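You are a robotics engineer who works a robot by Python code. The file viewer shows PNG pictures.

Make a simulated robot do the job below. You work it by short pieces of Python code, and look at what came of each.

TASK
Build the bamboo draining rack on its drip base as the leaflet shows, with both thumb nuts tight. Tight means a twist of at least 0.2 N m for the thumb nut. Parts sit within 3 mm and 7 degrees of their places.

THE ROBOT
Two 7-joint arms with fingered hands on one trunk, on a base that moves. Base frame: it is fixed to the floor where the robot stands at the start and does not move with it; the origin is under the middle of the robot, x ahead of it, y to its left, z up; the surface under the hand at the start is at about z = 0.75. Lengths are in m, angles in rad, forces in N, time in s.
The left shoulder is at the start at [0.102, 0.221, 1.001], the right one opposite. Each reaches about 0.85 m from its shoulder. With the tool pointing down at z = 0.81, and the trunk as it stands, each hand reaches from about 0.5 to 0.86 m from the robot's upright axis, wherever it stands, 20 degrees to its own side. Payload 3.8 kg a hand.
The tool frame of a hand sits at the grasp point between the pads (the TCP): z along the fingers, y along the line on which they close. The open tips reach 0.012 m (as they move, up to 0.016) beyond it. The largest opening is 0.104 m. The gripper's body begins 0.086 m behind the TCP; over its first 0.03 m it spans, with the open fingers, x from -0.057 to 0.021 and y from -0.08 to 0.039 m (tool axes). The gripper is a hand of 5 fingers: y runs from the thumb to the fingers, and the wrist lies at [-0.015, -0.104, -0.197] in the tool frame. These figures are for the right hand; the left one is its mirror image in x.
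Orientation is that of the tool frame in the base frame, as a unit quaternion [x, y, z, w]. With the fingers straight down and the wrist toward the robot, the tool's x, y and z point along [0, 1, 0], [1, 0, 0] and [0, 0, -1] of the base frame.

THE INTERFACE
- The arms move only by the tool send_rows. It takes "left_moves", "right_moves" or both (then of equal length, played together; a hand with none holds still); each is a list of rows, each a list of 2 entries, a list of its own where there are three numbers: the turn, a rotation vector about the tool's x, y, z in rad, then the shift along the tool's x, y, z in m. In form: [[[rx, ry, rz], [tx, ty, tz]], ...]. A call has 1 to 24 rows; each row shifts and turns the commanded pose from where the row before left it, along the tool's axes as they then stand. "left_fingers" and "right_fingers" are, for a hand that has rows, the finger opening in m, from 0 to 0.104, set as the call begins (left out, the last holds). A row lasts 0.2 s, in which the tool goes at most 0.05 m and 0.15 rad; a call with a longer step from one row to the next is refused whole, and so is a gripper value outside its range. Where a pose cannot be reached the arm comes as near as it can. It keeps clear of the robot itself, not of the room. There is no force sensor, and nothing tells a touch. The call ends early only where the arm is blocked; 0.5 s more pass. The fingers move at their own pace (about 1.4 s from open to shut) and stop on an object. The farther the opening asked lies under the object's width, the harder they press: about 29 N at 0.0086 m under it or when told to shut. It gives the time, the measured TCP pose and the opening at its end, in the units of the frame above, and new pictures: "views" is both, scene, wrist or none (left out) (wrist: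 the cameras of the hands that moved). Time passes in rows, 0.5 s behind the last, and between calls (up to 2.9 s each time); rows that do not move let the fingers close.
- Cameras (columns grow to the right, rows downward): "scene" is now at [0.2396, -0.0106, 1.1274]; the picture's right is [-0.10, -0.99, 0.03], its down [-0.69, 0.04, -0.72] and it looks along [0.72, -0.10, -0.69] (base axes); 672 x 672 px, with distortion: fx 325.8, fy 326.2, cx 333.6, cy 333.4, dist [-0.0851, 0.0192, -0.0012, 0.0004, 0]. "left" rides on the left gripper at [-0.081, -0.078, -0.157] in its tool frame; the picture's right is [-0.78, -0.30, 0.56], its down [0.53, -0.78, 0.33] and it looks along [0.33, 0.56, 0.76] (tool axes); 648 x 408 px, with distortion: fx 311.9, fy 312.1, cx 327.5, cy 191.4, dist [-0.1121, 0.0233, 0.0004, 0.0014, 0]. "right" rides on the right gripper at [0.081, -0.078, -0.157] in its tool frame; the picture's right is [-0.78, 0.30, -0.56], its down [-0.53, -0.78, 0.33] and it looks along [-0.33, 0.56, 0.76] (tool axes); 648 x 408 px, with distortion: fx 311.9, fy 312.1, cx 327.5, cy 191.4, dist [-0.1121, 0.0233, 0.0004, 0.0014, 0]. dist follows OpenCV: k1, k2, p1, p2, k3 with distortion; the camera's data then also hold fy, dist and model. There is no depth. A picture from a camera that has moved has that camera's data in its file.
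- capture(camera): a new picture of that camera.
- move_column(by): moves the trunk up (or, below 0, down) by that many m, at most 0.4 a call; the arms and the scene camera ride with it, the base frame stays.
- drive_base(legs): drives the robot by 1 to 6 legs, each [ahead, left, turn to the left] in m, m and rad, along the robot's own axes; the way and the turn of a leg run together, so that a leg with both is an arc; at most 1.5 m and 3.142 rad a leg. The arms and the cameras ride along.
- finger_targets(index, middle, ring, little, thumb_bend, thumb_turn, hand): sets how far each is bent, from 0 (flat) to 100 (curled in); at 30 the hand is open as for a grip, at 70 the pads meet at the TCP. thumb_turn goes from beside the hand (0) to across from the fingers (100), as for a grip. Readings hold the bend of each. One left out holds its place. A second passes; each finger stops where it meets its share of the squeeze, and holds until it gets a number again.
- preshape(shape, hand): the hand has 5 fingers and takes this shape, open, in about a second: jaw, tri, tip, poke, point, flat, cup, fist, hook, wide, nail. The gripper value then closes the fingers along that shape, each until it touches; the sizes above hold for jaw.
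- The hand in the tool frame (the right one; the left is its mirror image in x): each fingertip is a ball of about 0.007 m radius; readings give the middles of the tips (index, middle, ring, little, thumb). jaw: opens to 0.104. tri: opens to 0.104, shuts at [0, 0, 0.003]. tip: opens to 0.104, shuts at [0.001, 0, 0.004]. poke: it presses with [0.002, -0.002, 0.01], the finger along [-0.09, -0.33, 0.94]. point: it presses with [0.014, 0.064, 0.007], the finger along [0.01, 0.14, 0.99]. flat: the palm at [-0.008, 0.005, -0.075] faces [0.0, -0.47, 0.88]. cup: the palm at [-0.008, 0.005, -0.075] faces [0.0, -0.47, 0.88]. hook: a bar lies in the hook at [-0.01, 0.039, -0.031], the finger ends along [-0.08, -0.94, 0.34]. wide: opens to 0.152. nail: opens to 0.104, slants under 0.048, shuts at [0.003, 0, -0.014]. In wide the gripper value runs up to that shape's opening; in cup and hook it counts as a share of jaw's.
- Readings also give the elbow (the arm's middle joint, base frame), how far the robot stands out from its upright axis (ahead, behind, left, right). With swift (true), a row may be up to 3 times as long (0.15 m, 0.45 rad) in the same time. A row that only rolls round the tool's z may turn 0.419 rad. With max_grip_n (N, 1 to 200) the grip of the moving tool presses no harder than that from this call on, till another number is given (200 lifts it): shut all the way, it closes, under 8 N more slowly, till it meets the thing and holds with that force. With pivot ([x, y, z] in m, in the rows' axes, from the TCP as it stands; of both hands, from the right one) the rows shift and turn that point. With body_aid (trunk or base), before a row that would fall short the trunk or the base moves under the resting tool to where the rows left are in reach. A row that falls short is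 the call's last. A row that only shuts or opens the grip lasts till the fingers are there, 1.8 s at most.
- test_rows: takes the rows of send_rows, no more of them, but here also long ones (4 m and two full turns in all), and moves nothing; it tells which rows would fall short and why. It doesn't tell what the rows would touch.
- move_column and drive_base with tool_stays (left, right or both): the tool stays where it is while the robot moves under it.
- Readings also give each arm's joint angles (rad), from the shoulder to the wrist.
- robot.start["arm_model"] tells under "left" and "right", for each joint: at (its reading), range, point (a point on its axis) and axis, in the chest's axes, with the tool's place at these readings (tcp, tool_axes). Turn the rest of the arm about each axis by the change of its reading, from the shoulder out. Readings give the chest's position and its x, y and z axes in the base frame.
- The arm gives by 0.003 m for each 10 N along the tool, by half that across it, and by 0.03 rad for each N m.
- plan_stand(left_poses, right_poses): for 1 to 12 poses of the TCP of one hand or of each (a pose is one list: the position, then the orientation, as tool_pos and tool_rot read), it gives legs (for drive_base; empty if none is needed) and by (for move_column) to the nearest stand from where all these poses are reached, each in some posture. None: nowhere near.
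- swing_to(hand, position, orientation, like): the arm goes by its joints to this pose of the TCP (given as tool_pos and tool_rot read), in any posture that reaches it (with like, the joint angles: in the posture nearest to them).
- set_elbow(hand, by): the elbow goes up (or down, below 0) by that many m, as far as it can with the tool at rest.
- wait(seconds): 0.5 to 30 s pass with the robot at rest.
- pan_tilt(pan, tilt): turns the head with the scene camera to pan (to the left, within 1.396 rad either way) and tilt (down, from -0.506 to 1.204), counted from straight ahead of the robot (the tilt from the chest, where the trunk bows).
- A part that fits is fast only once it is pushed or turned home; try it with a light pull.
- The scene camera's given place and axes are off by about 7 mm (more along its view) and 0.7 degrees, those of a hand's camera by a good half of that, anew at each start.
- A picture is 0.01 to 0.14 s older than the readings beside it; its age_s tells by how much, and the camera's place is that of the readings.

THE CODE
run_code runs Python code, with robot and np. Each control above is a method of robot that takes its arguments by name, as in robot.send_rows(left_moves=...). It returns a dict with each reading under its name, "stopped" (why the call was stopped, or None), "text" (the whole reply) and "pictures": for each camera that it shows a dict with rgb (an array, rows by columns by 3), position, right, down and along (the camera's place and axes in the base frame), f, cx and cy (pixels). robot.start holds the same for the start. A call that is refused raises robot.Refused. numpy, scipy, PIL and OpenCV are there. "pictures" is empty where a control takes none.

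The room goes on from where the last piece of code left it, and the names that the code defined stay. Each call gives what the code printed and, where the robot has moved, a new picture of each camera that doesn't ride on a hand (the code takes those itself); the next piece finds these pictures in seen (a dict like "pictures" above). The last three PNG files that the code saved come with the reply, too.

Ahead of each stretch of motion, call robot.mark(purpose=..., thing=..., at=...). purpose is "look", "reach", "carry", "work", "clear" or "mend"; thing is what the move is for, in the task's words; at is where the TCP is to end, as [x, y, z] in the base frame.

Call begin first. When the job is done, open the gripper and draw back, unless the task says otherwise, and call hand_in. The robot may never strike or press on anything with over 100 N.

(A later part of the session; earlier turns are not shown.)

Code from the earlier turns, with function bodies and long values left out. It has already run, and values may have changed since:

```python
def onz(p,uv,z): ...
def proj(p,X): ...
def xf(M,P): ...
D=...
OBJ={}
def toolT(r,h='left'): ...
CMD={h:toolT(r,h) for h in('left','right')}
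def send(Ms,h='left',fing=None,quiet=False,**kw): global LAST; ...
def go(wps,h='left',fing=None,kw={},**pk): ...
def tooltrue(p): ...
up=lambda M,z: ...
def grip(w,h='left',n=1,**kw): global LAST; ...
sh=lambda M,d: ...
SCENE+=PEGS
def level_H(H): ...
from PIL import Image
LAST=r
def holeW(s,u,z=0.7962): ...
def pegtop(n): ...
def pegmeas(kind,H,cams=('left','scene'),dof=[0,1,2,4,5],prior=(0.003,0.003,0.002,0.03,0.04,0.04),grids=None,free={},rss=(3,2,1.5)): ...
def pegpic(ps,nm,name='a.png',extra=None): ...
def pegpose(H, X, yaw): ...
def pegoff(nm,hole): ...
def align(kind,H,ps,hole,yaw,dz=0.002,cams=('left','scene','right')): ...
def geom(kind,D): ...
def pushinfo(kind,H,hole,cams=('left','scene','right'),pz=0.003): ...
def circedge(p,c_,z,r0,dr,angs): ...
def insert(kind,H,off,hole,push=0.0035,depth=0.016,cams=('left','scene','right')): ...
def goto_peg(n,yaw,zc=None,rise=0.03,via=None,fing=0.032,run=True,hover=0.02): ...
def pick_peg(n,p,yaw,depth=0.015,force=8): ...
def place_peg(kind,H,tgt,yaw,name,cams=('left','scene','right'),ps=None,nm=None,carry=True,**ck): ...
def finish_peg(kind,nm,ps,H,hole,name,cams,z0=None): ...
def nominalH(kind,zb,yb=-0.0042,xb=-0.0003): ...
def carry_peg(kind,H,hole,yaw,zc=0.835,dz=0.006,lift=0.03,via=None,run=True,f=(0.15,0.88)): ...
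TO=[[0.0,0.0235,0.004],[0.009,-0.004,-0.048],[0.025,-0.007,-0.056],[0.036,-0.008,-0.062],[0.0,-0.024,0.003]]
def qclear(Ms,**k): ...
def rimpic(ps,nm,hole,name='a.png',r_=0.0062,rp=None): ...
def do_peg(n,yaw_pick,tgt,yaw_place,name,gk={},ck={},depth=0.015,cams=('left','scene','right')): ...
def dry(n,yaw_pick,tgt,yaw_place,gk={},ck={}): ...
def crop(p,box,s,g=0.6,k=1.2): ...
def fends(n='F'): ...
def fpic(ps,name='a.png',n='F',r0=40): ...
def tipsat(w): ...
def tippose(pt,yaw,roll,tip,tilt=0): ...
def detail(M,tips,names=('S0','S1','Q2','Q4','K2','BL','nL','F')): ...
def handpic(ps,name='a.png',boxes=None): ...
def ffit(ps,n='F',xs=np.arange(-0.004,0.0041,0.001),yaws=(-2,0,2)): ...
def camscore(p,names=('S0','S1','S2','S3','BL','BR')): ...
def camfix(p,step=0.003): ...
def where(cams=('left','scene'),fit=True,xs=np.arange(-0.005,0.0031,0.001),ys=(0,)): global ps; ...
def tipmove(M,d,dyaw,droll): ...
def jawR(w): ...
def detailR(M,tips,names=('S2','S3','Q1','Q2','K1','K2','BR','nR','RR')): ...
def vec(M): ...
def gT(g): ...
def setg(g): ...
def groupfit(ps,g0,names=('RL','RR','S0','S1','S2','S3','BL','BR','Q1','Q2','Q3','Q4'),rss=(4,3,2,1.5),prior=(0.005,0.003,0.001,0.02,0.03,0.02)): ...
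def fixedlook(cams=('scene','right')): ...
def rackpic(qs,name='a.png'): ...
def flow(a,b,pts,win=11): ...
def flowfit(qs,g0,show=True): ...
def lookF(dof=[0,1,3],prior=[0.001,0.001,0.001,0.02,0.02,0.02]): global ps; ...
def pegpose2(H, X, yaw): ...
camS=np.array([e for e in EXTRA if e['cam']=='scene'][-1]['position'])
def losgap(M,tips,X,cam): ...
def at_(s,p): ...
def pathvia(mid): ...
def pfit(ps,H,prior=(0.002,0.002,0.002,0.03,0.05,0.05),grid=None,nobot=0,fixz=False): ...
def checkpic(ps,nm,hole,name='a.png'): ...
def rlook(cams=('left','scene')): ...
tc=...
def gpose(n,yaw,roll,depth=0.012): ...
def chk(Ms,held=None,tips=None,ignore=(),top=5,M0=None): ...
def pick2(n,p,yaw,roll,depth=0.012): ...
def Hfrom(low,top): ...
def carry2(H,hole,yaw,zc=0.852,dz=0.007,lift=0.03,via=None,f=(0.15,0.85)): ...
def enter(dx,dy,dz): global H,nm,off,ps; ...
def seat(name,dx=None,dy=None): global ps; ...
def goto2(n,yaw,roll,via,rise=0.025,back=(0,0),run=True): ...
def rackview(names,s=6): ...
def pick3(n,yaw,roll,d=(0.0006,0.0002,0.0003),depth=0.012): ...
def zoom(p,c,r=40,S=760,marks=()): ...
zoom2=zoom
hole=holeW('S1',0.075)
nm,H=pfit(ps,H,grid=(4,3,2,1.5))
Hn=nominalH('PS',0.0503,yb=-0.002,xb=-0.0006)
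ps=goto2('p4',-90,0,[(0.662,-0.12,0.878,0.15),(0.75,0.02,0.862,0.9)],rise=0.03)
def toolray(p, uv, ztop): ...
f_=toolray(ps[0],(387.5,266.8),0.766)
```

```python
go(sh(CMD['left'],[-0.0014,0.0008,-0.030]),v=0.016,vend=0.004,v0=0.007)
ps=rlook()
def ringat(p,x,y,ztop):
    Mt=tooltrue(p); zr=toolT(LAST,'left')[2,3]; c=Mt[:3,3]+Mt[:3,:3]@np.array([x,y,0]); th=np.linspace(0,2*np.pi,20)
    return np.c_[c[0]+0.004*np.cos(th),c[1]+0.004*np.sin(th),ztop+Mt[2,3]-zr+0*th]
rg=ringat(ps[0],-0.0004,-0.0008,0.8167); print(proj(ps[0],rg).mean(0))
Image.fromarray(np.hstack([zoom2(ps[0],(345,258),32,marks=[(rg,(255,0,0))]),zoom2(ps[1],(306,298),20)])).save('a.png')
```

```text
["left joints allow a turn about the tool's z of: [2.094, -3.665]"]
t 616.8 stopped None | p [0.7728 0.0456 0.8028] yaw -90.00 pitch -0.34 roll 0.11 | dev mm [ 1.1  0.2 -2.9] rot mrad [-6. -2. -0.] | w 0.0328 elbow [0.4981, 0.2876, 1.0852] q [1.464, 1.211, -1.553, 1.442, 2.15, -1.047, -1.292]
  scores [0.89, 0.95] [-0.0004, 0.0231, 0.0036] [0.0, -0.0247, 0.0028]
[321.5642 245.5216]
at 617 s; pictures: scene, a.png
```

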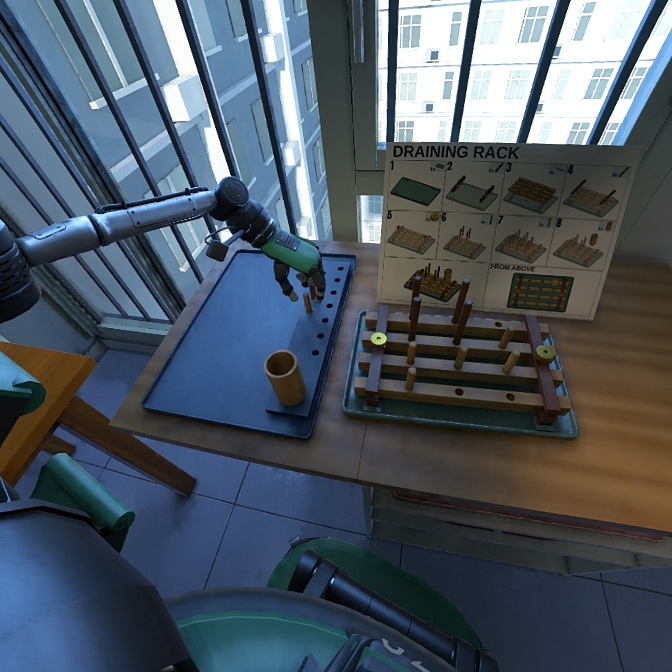

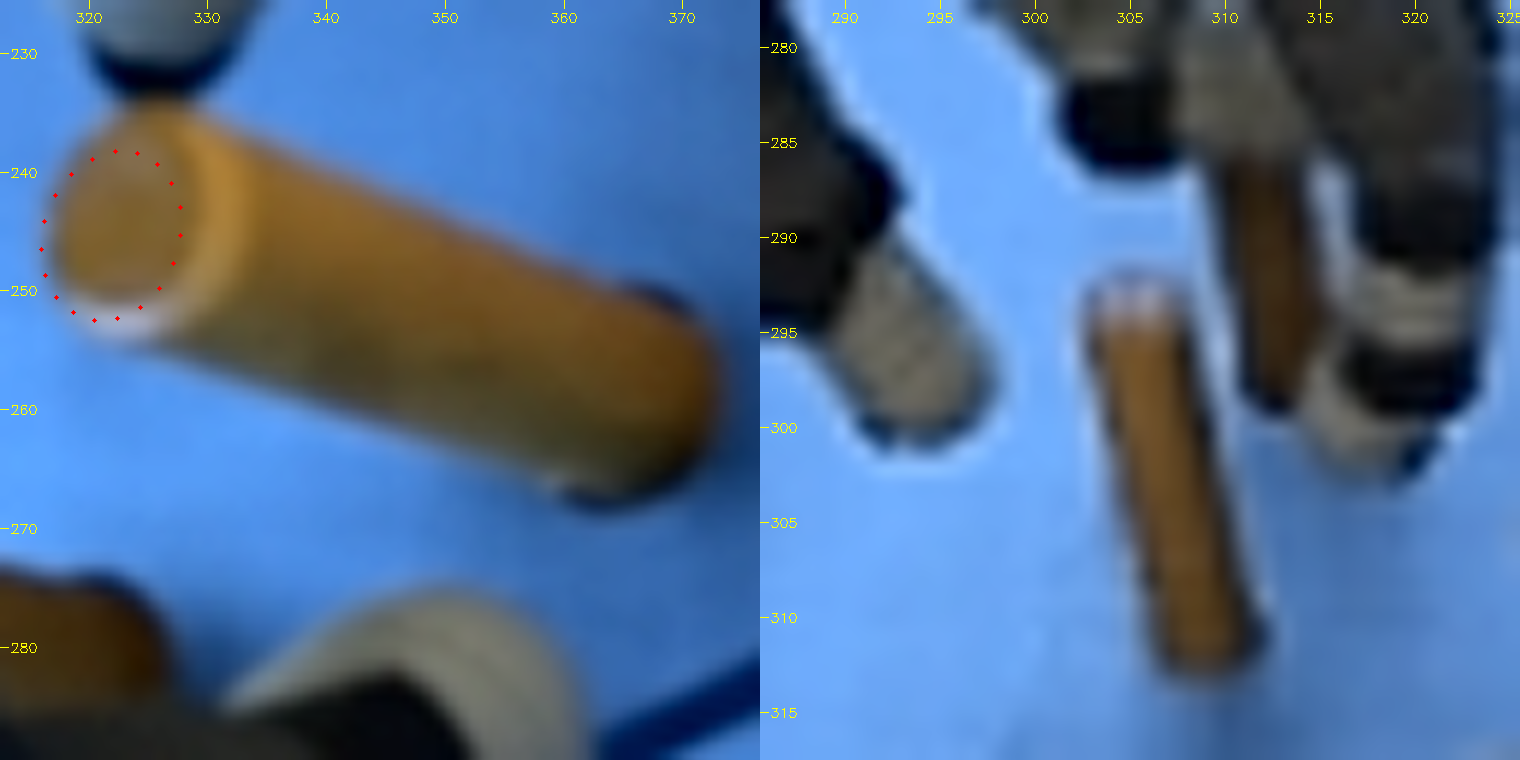

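```python
grip(0.0,max_grip_n=8); SCENE.remove('p4'); D['nobot']=1
ps=rlook(); zb=toolT(LAST,'left')[2,3]-0.7552; H=nominalH('PS',zb,yb=-0.0015,xb=-0.0012)
nm,H=pfit(ps[:1],H,prior=(0.001,0.001,0.001,0.03,0.03,0.03),nobot=1,fixz=True); pegpic(ps[:1],nm)
hole=holeW('S0',-0.075)
Ms,o,ok=carry2(H,hole,-100,zc=0.862,via=[(0.655,-0.075,0.4),(0.615,-0.2,0.75)])
```

```text
t 618.5 stopped None | p [0.7728 0.0456 0.8028] yaw -90.00 pitch -0.34 roll 0.11 | dev mm [ 1.1  0.2 -2.9] rot mrad [-6. -2. -0.] | w 0.007 elbow [0.4981, 0.2876, 1.0852] q [1.464, 1.211, -1.553, 1.442, 2.15, -1.045, -1.292]
[[-0.0009, 0.0093, 0.0046], [0.0092, -0.0042, -0.0514], [0.0252, -0.0065, -0.0602], [0.0349, -0.0068, -0.0665], [0.0001, -0.0133, 0.0029]]
  scores [0.9, 0.96] [-0.0009, 0.0093, 0.0046] [0.0001, -0.0133, 0.0029]
  tool p [0.7711 0.0442 0.8031] yaw -90.26 pitch -0.68 roll 0.16 | in hand low [-2.2 -1.6 47.6] top [ -2.7  -2.9 -13.9] | tilt [-0.67 -1.98] [(0.84, 68)]
  end p [ 0.6069 -0.3144  0.8502] yaw -100.00 pitch 1.30 roll -0.53
  clearance mm [(5.0, 'block', 'held', 0.0), (7.6, 'S0', 'held', 1.0), (23.6, 'K3', 'held', 0.56), (24.6, 'K5', 'held', 0.52), (29.7, 'p5', 'f0', 0.0), (29.9, 'K2', 'th', 1.0), (32.5, 'S1', 'held', 1.0)]
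  16 rows; every row is in reach
at 618 s; pictures: scene, a.png
```

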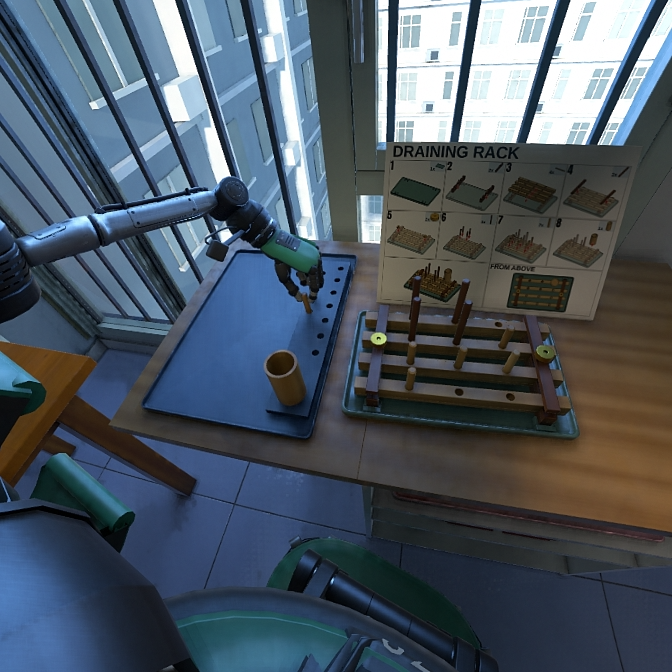

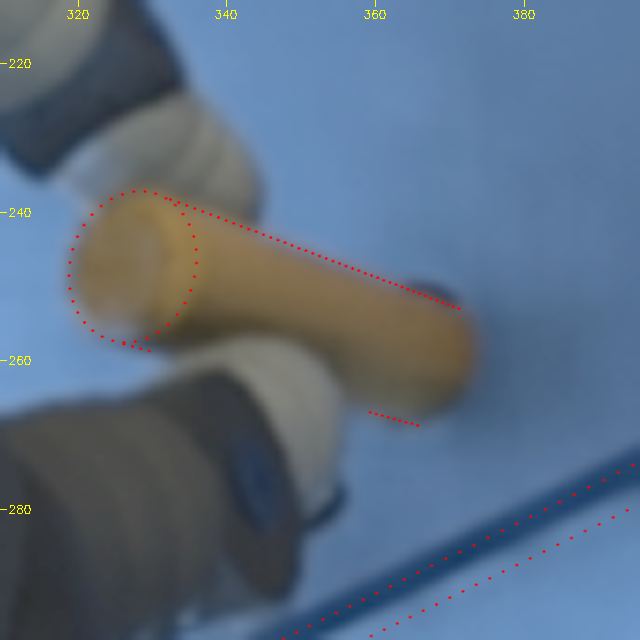

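```python
robot.mark(purpose='carry',thing='short peg',at=[float(hole[0]),float(hole[1]),0.829])
send(Ms); print(LAST['left_fingertips'][0],LAST['left_fingertips'][4],hole); ps=rlook(('left','scene','right')); nm,H=pfit(ps,H,grid=(4,3,2,1.5)); off=pegoff(nm,hole); checkpic(ps[:2],nm,hole)
```

```text
["left joints allow a turn about the tool's z of: [2.443, -3.142]"]
t 622.4 stopped None | p [ 0.607  -0.3142  0.8516] yaw -99.76 pitch 1.34 roll -0.46 | dev mm [0.1 0.2 1.4] rot mrad [ 0.6 -1.3  4.1] | w 0.0076 elbow [0.5916, 0.1039, 1.0927] q [1.648, 0.501, -1.658, 1.705, 1.656, -0.848, -0.307]
[-0.0009, 0.0093, 0.0046] [-0.0015, -0.0133, 0.0028] [ 0.6042 -0.3119  0.7962]
  scores [0.86, 0.93, 0.86] [-0.0009, 0.0093, 0.0046] [-0.0015, -0.0133, 0.0028]
  tool p [ 0.6061 -0.3149  0.8507] yaw -99.73 pitch 1.09 roll -0.38 | in hand low [-1.7 -3.1 47. ] top [ -3.2  -2.5 -14.5] | tilt [-1.32  1.36] [(0.88, 83), (0.93, 71), (0.75, 8)]
   lower end - hole mm [0.68 1.23 7.59]
at 622 s; pictures: scene, a.png
```

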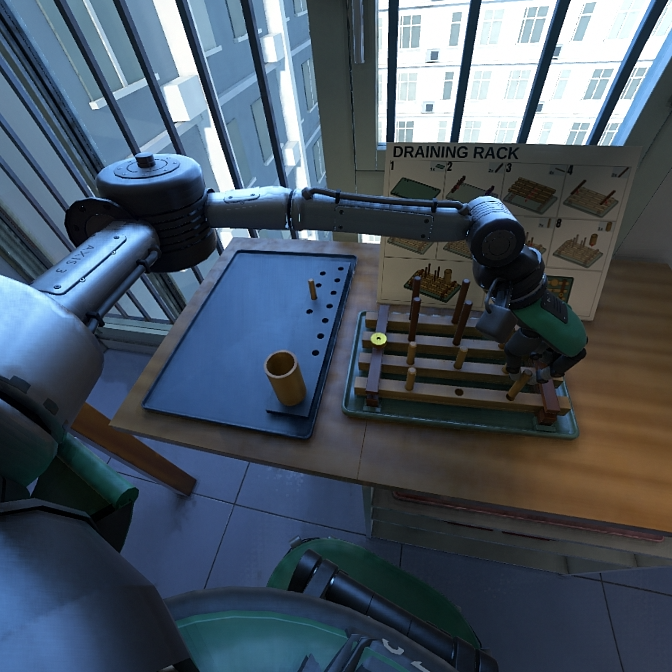

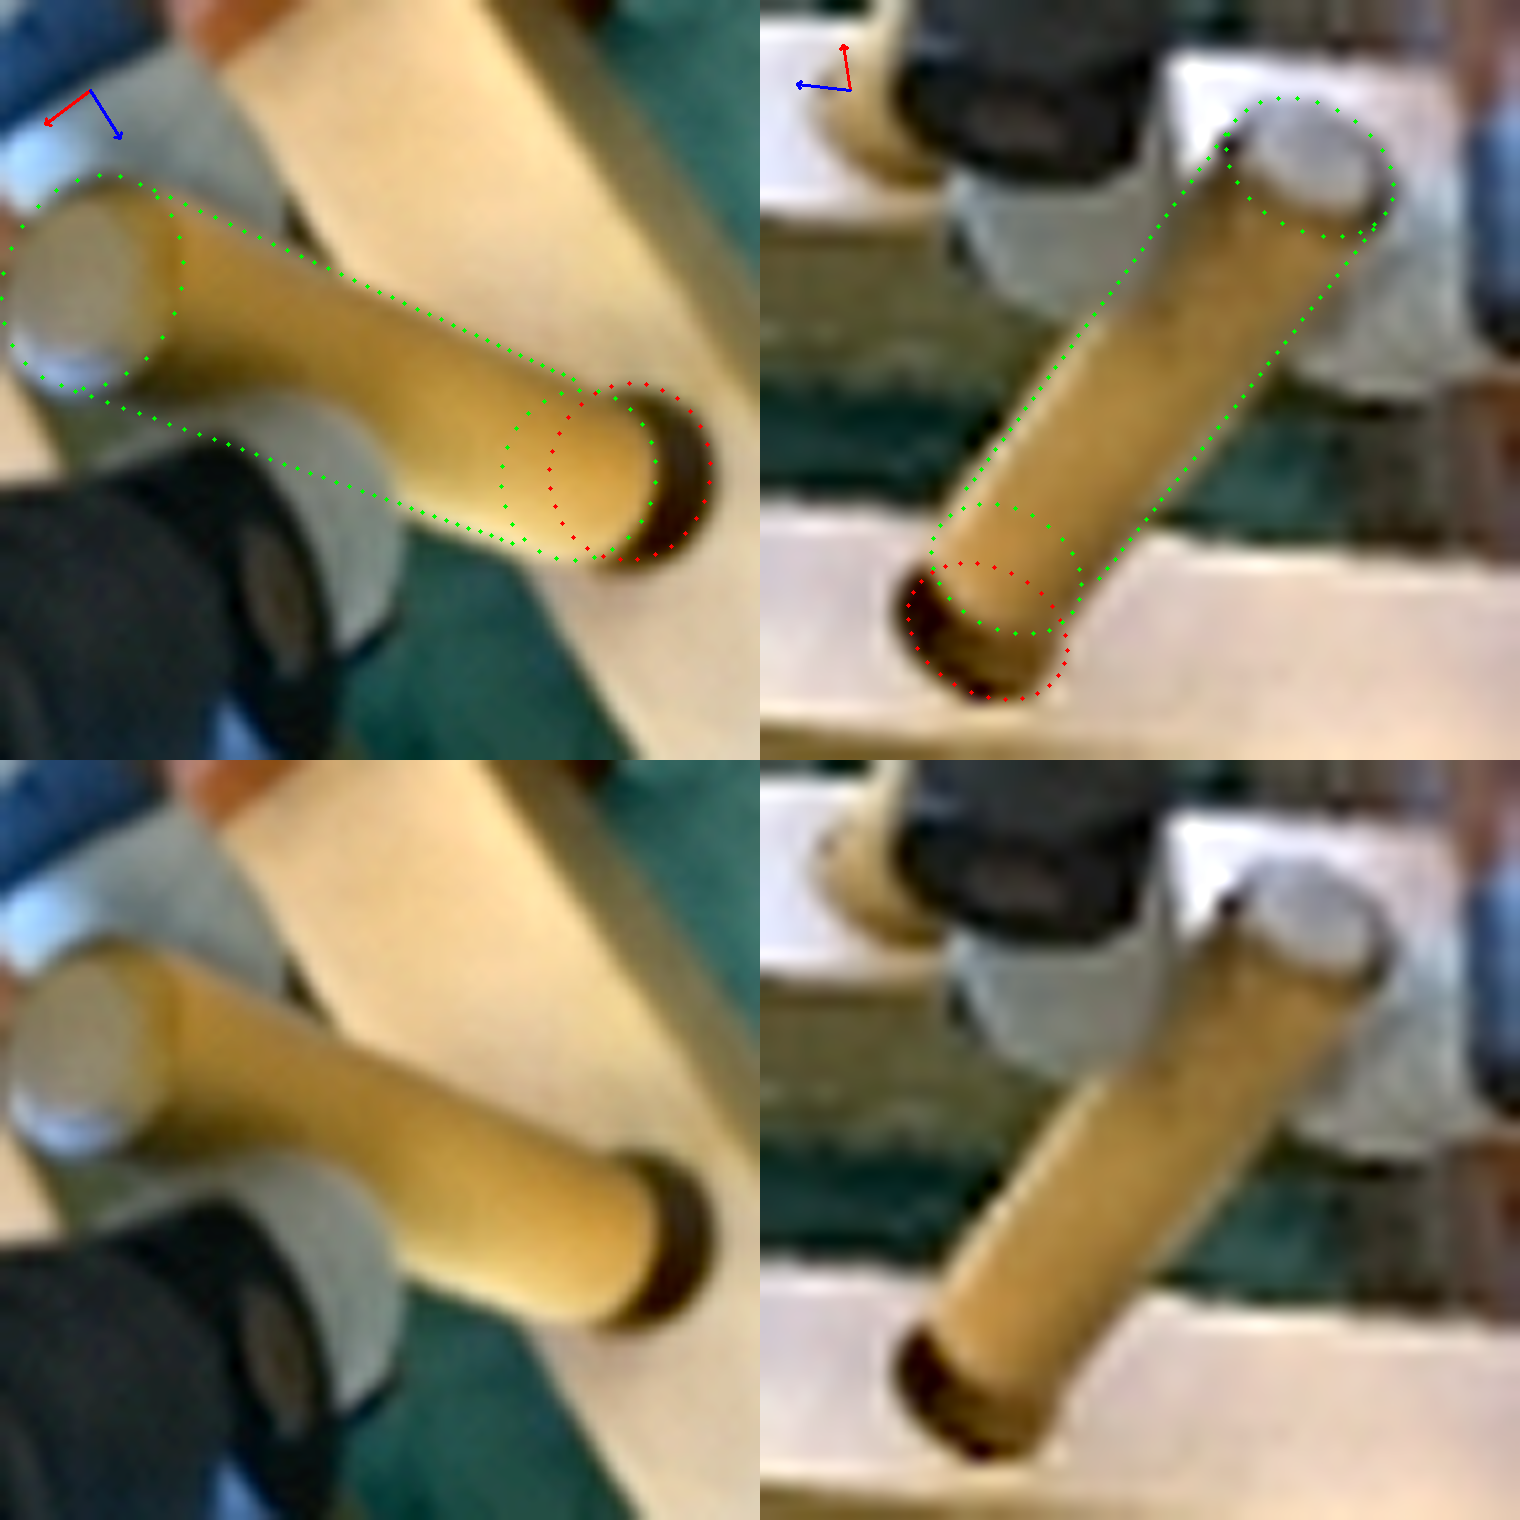

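```python
enter(-0.0005,-0.0004,-0.0126)
```

```text
["left joints allow a turn about the tool's z of: [2.443, -3.142]"]
  scores [0.87, 0.93] [-0.0009, 0.0093, 0.0046] [-0.0015, -0.0133, 0.0028]
  tool p [ 0.6055 -0.315   0.8369] yaw -99.77 pitch 1.14 roll -0.31 | in hand low [-2.3 -3.1 47. ] top [ -2.9  -2.6 -14.5] | tilt [-0.5   1.56] [(0.93, 70), (0.87, 61)]
   lower end - hole mm [-0.54  1.09 -6.22]
at 624 s; pictures: scene, a.png
```

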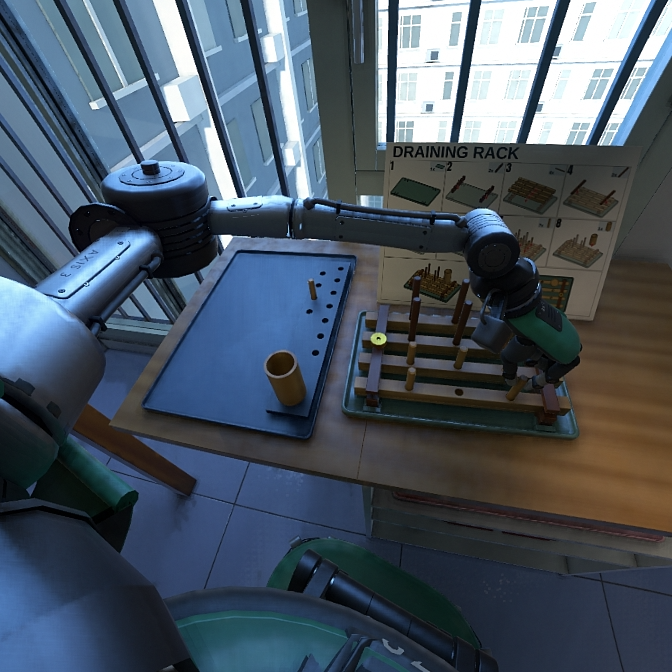

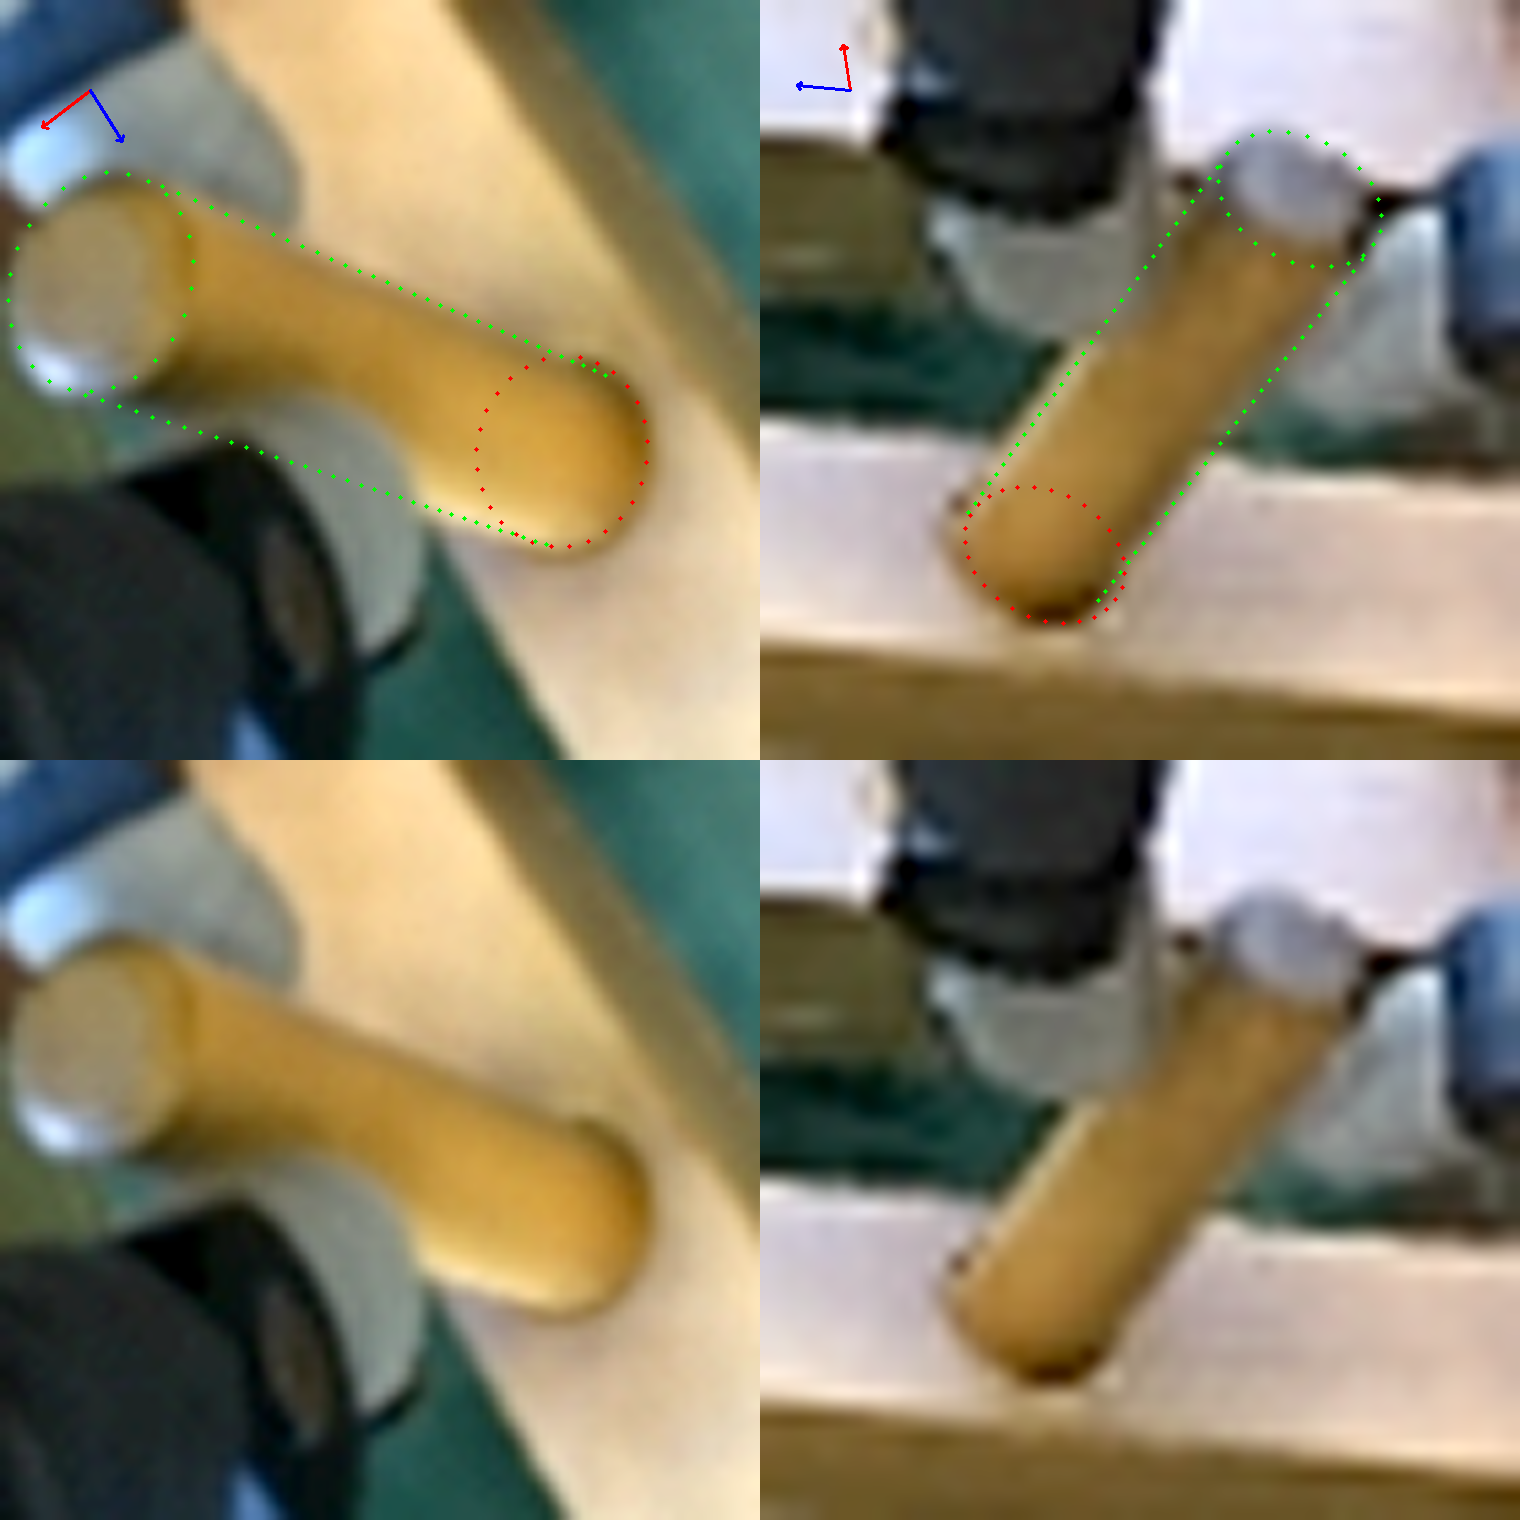

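```python
OBJ[nm][1][2]-=0.0006
seat('K6',0.0005,0.0006)
OBJ['K6'][1]=np.array([hole[0],hole[1]+0.0005,0.7815,0,0,0.])
r_=goto2('p5',-90,0,[(0.61,-0.27,0.885,0.05),(0.625,-0.13,0.89,0.3),(0.68,-0.04,0.885,0.6),(0.785,0.03,0.862,0.9)],rise=0.035,run=False)
```

```text
move mm [ 0.5  0.6 -8.3]
["left joints allow a turn about the tool's z of: [2.443, -3.316]"]
   [-0.0009, 0.0093, 0.0046] [-0.0015, -0.0133, 0.0028]
t 626.5 stopped None | p [ 0.6067 -0.3138  0.8294] yaw -99.76 pitch 1.23 roll -0.45 | dev mm [-0.2  0.4  0.1] rot mrad [-1.4 -1.1  4.1] | w 0.0324 elbow [0.5927, 0.1046, 1.0831] q [1.609, 0.497, -1.674, 1.695, 1.625, -0.817, -0.316]
[[0.0004, 0.0228, 0.0044], [0.0088, -0.0037, -0.0479], [0.0251, -0.0073, -0.055], [0.0361, -0.0073, -0.0624], [0.0006, -0.0247, 0.0035]]
  tool true p [ 0.6052 -0.3136  0.8293] yaw -99.76 pitch 1.01 roll -0.50
   K6 [ 0.6044 -0.3115  0.7827] [ 0.   -1.2  -0.66] support [(0.62, 86), (0.92, 86)]
   top [ 0.6031 -0.3108  0.8442]
  clearance mm [(9.6, 'K6', 'th', 0.0), (16.6, 'p5', 'f0', 1.0), (19.9, 'BR', 'f0', 0.0), (21.1, 'S0', 'f0', 0.0), (22.6, 'K2', 'f2', 0.0)]
  15 rows; every row is in reach
  pick [(28.2, 'block', 'f0'), (82.3, 'base', 'f0')]
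at 626 s; pictures: scene, a.png
```

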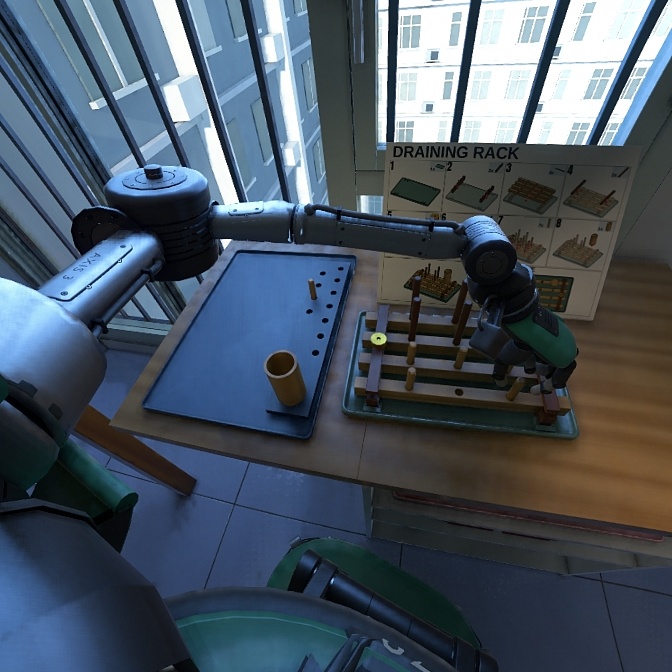

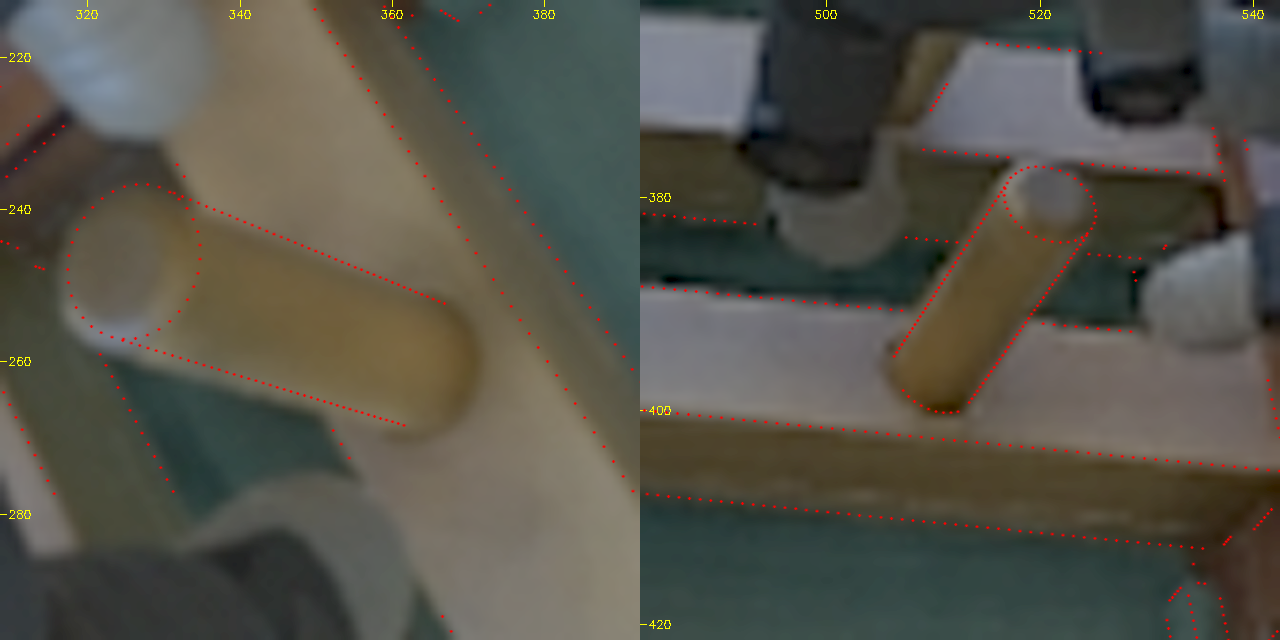

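```python
ps=goto2('p5',-90,0,[(0.61,-0.27,0.885,0.05),(0.625,-0.13,0.89,0.3),(0.68,-0.04,0.885,0.6),(0.785,0.03,0.862,0.9)],rise=0.035)
rg=ringat(ps[0],-0.0004,-0.0008,0.8167); print(proj(ps[0],rg).mean(0))
Image.fromarray(zoom2(ps[0],(366,260),32,marks=[(rg,(255,0,0))])).save('b.png')
```

```text
clearance mm [(9.6, 'K6', 'th', 0.0), (16.6, 'p5', 'f0', 1.0), (19.9, 'BR', 'f0', 0.0), (21.1, 'S0', 'f0', 0.0), (22.6, 'K2', 'f2', 0.0)]
  15 rows; every row is in reach
  pick [(28.2, 'block', 'f0'), (82.3, 'base', 'f0')]
["left joints allow a turn about the tool's z of: [1.222, -4.014]"]
t 629.9 stopped None | p [0.8144 0.0448 0.8361] yaw -90.23 pitch -0.34 roll 0.00 | dev mm [1.4 0.8 0.4] rot mrad [-6. -0. -4.] | w 0.0325 elbow [0.5236, 0.2613, 1.0902] q [1.52, 1.089, -1.522, 1.232, 2.161, -1.169, -1.318]
  scores [0.7, 0.95] [0.0004, 0.0228, 0.0044] [0.0006, -0.0247, 0.0035]
p [0.812  0.0434 0.8343] yaw -90.20 pitch -0.28 roll -0.04 [0.8095 0.0434 0.8167] [ 0.     -0.8595 -0.0781] [(0.86, 90), (0.86, 90)]
[351.5684 256.2417]
at 630 s; pictures: scene, a.png, b.png
```

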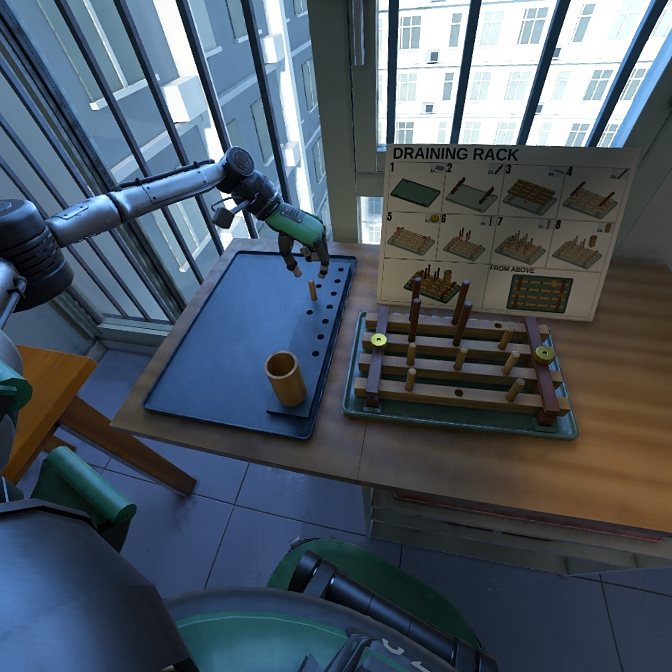

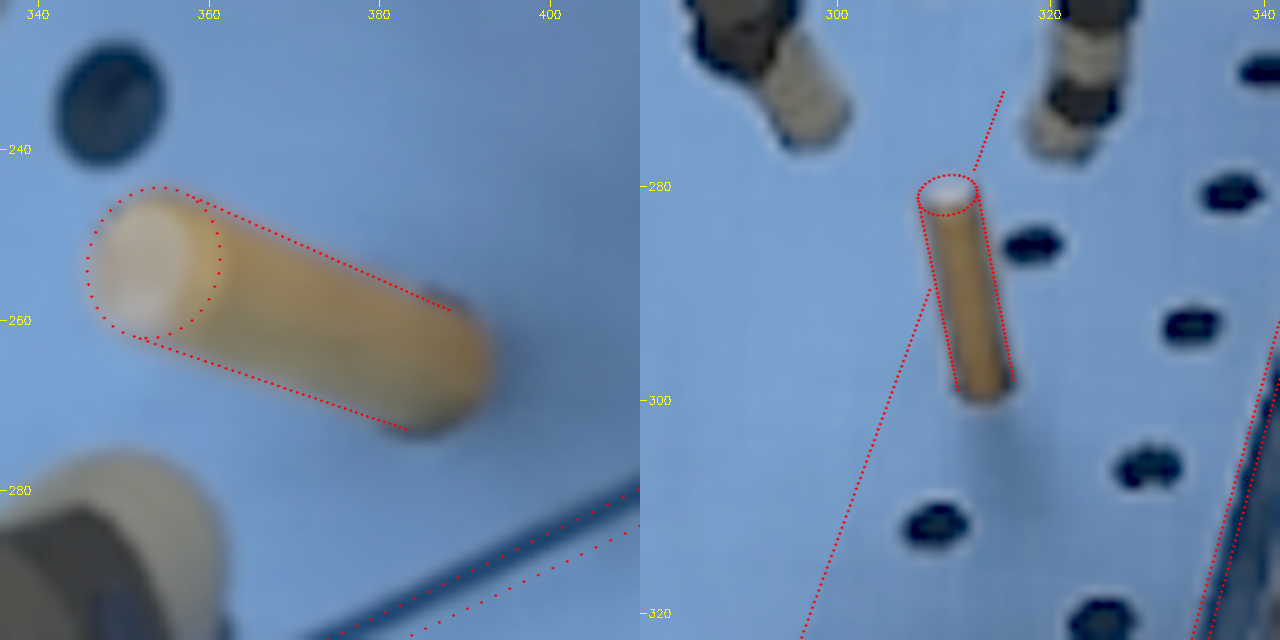

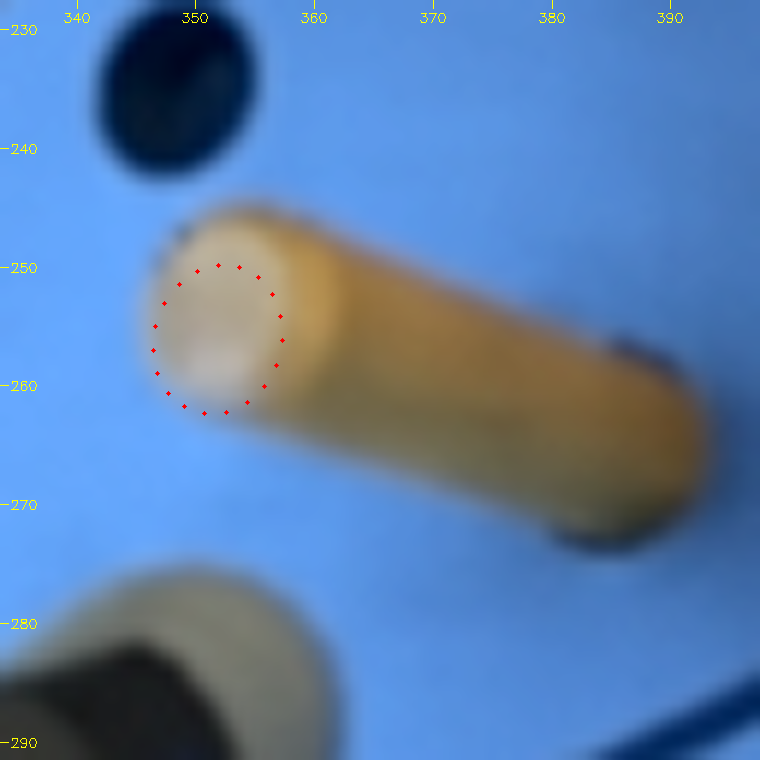

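```python
t_,w_=toolray(ps[0],(352.2,254.0),0.8172); print(np.round(t_*1000,1),np.round(w_*1000,1))
go(sh(CMD['left'],[w_[0]+0.0,w_[1]-0.001,-0.0305]),v=0.016,vend=0.004,v0=0.007)
ps=rlook()
rg=ringat(ps[0],-0.0004,-0.0008,0.8167); print(proj(ps[0],rg).mean(0))
Image.fromarray(np.hstack([zoom2(ps[0],(345,258),32,marks=[(rg,(255,0,0))]),zoom2(ps[1],(312,288),20)])).save('a.png')
```

```text
[-1.4 -0.  18.9] [ -1.4  -0.1 -18.9]
["left joints allow a turn about the tool's z of: [1.047, -4.014]"]
t 630.9 stopped None | p [0.8117 0.0433 0.8043] yaw -90.00 pitch -0.34 roll 0.00 | dev mm [ 0.1  0.4 -0.9] rot mrad [-6. -0. -0.] | w 0.0325 elbow [0.5239, 0.257, 1.0792] q [1.457, 1.07, -1.517, 1.211, 2.166, -1.121, -1.358]
  scores [0.85, 0.95] [0.0004, 0.0228, 0.0044] [0.0006, -0.0247, 0.0035]
[323.1769 246.2496]
at 631 s; pictures: scene, a.png
```

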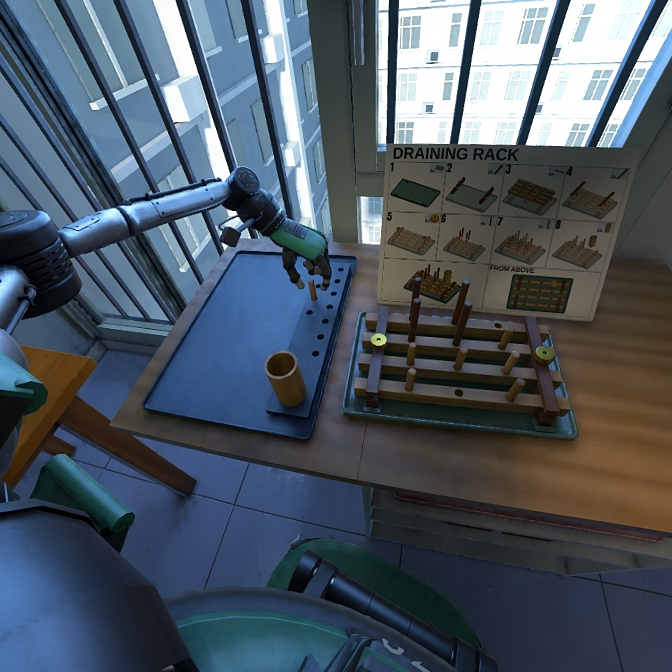

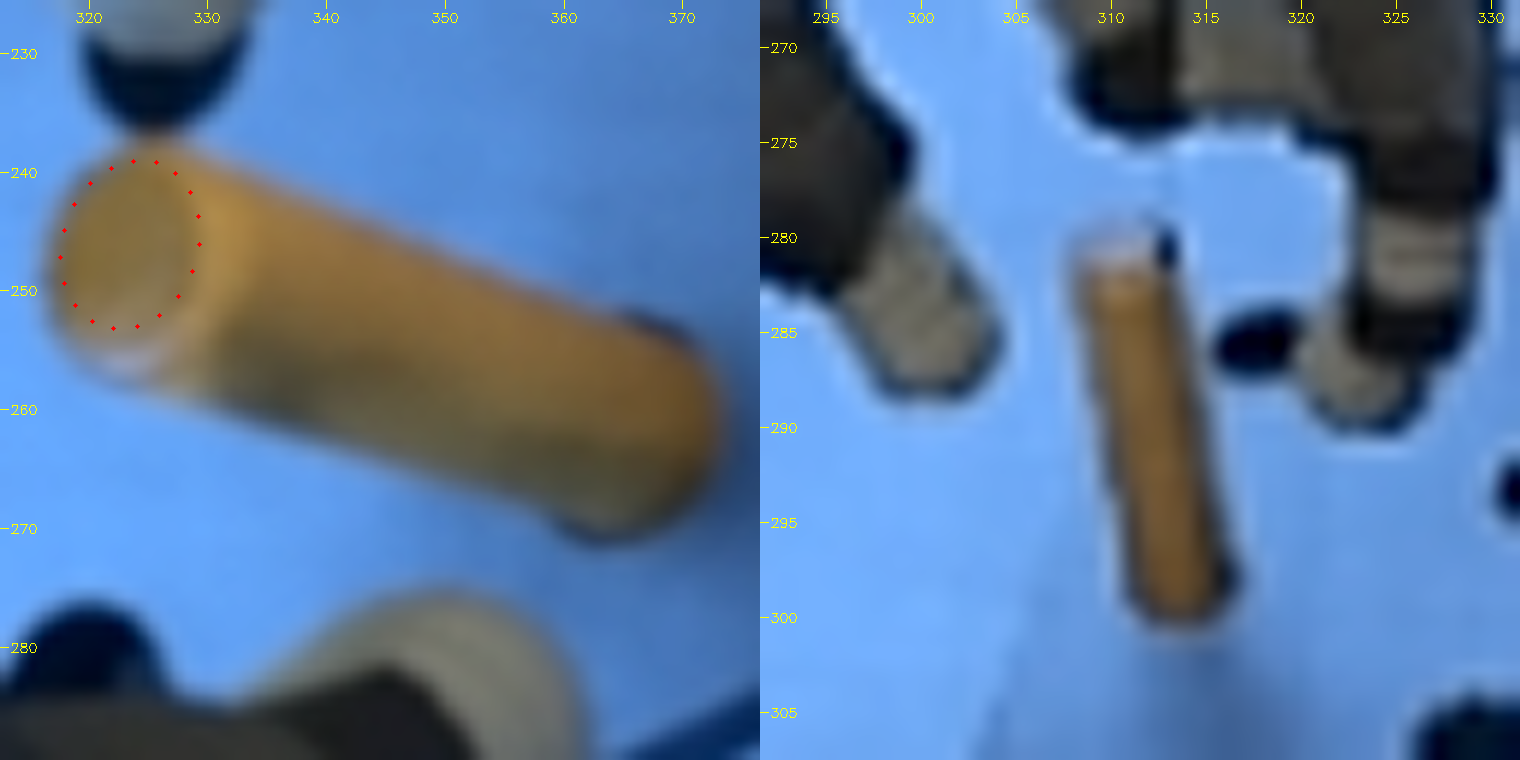

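```python
grip(0.0,max_grip_n=8); SCENE.remove('p5'); D['nobot']=1
ps=rlook(); zb=toolT(LAST,'left')[2,3]-0.7556; H=nominalH('PS',zb,yb=-0.002,xb=-0.0008)
nm,H=pfit(ps[:1],H,prior=(0.001,0.001,0.001,0.03,0.03,0.03),nobot=1,fixz=True); pegpic(ps[:1],nm,'b.png')
w=LAST['left_fingertips']; gap=w[0][1]-w[4][1]; print(gap)
hole=holeW('S0',0.0)
Ms,o,ok=carry2(H,hole,-100,zc=0.862,via=[(0.665,-0.06,0.5),(0.62,-0.17,0.8)])
if 0.0195<gap<0.0245 and abs(H[0,3])<0.004 and ok and min(x[0] for x in o if x[1] not in('S0','S1','S2','S3','block'))>10:
    robot.mark(purpose='carry',thing='short peg',at=[float(hole[0]),float(hole[1]),0.830])
    send(Ms); print(LAST['left_fingertips'][0],LAST['left_fingertips'][4],hole); ps=rlook(); nm,H=pfit(ps,H,grid=(4,3,2,1.5)); off=pegoff(nm,hole); checkpic(ps[:2],nm,hole)
```

```text
t 632.8 stopped None | p [0.8114 0.0432 0.8044] yaw -90.00 pitch -0.34 roll 0.00 | dev mm [-0.2  0.3 -0.8] rot mrad [-6. -0. -0.] | w 0.0068 elbow [0.5239, 0.257, 1.0792] q [1.457, 1.07, -1.517, 1.213, 2.164, -1.121, -1.356]
[[-0.0022, 0.0079, 0.0037], [0.0094, -0.0042, -0.0516], [0.0252, -0.007, -0.0602], [0.0356, -0.0072, -0.066], [0.0001, -0.0143, 0.003]]
  scores [0.87, 0.94] [-0.0022, 0.0079, 0.0037] [0.0001, -0.0143, 0.003]
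  tool p [0.8096 0.0415 0.8031] yaw -90.20 pitch -0.35 roll 0.11 | in hand low [-0.7 -2.8 48.6] top [  0.1  -3.3 -12.9] | tilt [ 0.62 -0.86] [(0.84, 56)]
0.0222
  end p [ 0.6035 -0.2396  0.8513] yaw -100.00 pitch 0.51 roll 0.73
  clearance mm [(3.5, 'block', 'held', 0.0), (7.6, 'S0', 'held', 1.0), (23.0, 'K3', 'held', 0.64), (24.8, 'K5', 'held', 0.62), (32.6, 'S1', 'held', 1.0), (33.6, 'K4', 'th', 1.0), (44.2, 'nL', 'held', 0.51)]
  15 rows; every row is in reach
["left joints allow a turn about the tool's z of: [2.793, -2.967]"]
t 636.4 stopped None | p [ 0.6045 -0.2395  0.8525] yaw -99.87 pitch 0.18 roll 0.79 | dev mm [1.  0.1 1.2] rot mrad [-5.8  0.   2.3] | w 0.0069 elbow [0.5738, 0.1808, 1.0947] q [1.646, 0.771, -1.669, 1.937, 1.649, -0.826, -0.363]
[-0.0009, 0.0081, 0.0044] [0.0009, -0.0159, 0.0032] [ 0.6034 -0.2369  0.7962]
  scores [0.83, 0.93] [-0.0009, 0.0081, 0.0044] [0.0009, -0.0159, 0.0032]
  tool p [ 0.6024 -0.2398  0.8506] yaw -99.96 pitch -0.03 roll 0.79 | in hand low [ 0.4 -1.8 48.4] top [  1.   -3.7 -13.1] | tilt [ 0.11 -1.88] [(0.74, 80), (0.93, 80)]
   lower end - hole mm [ 0.34 -1.35  6.05]
at 636 s; pictures: scene, b.png, a.png
```

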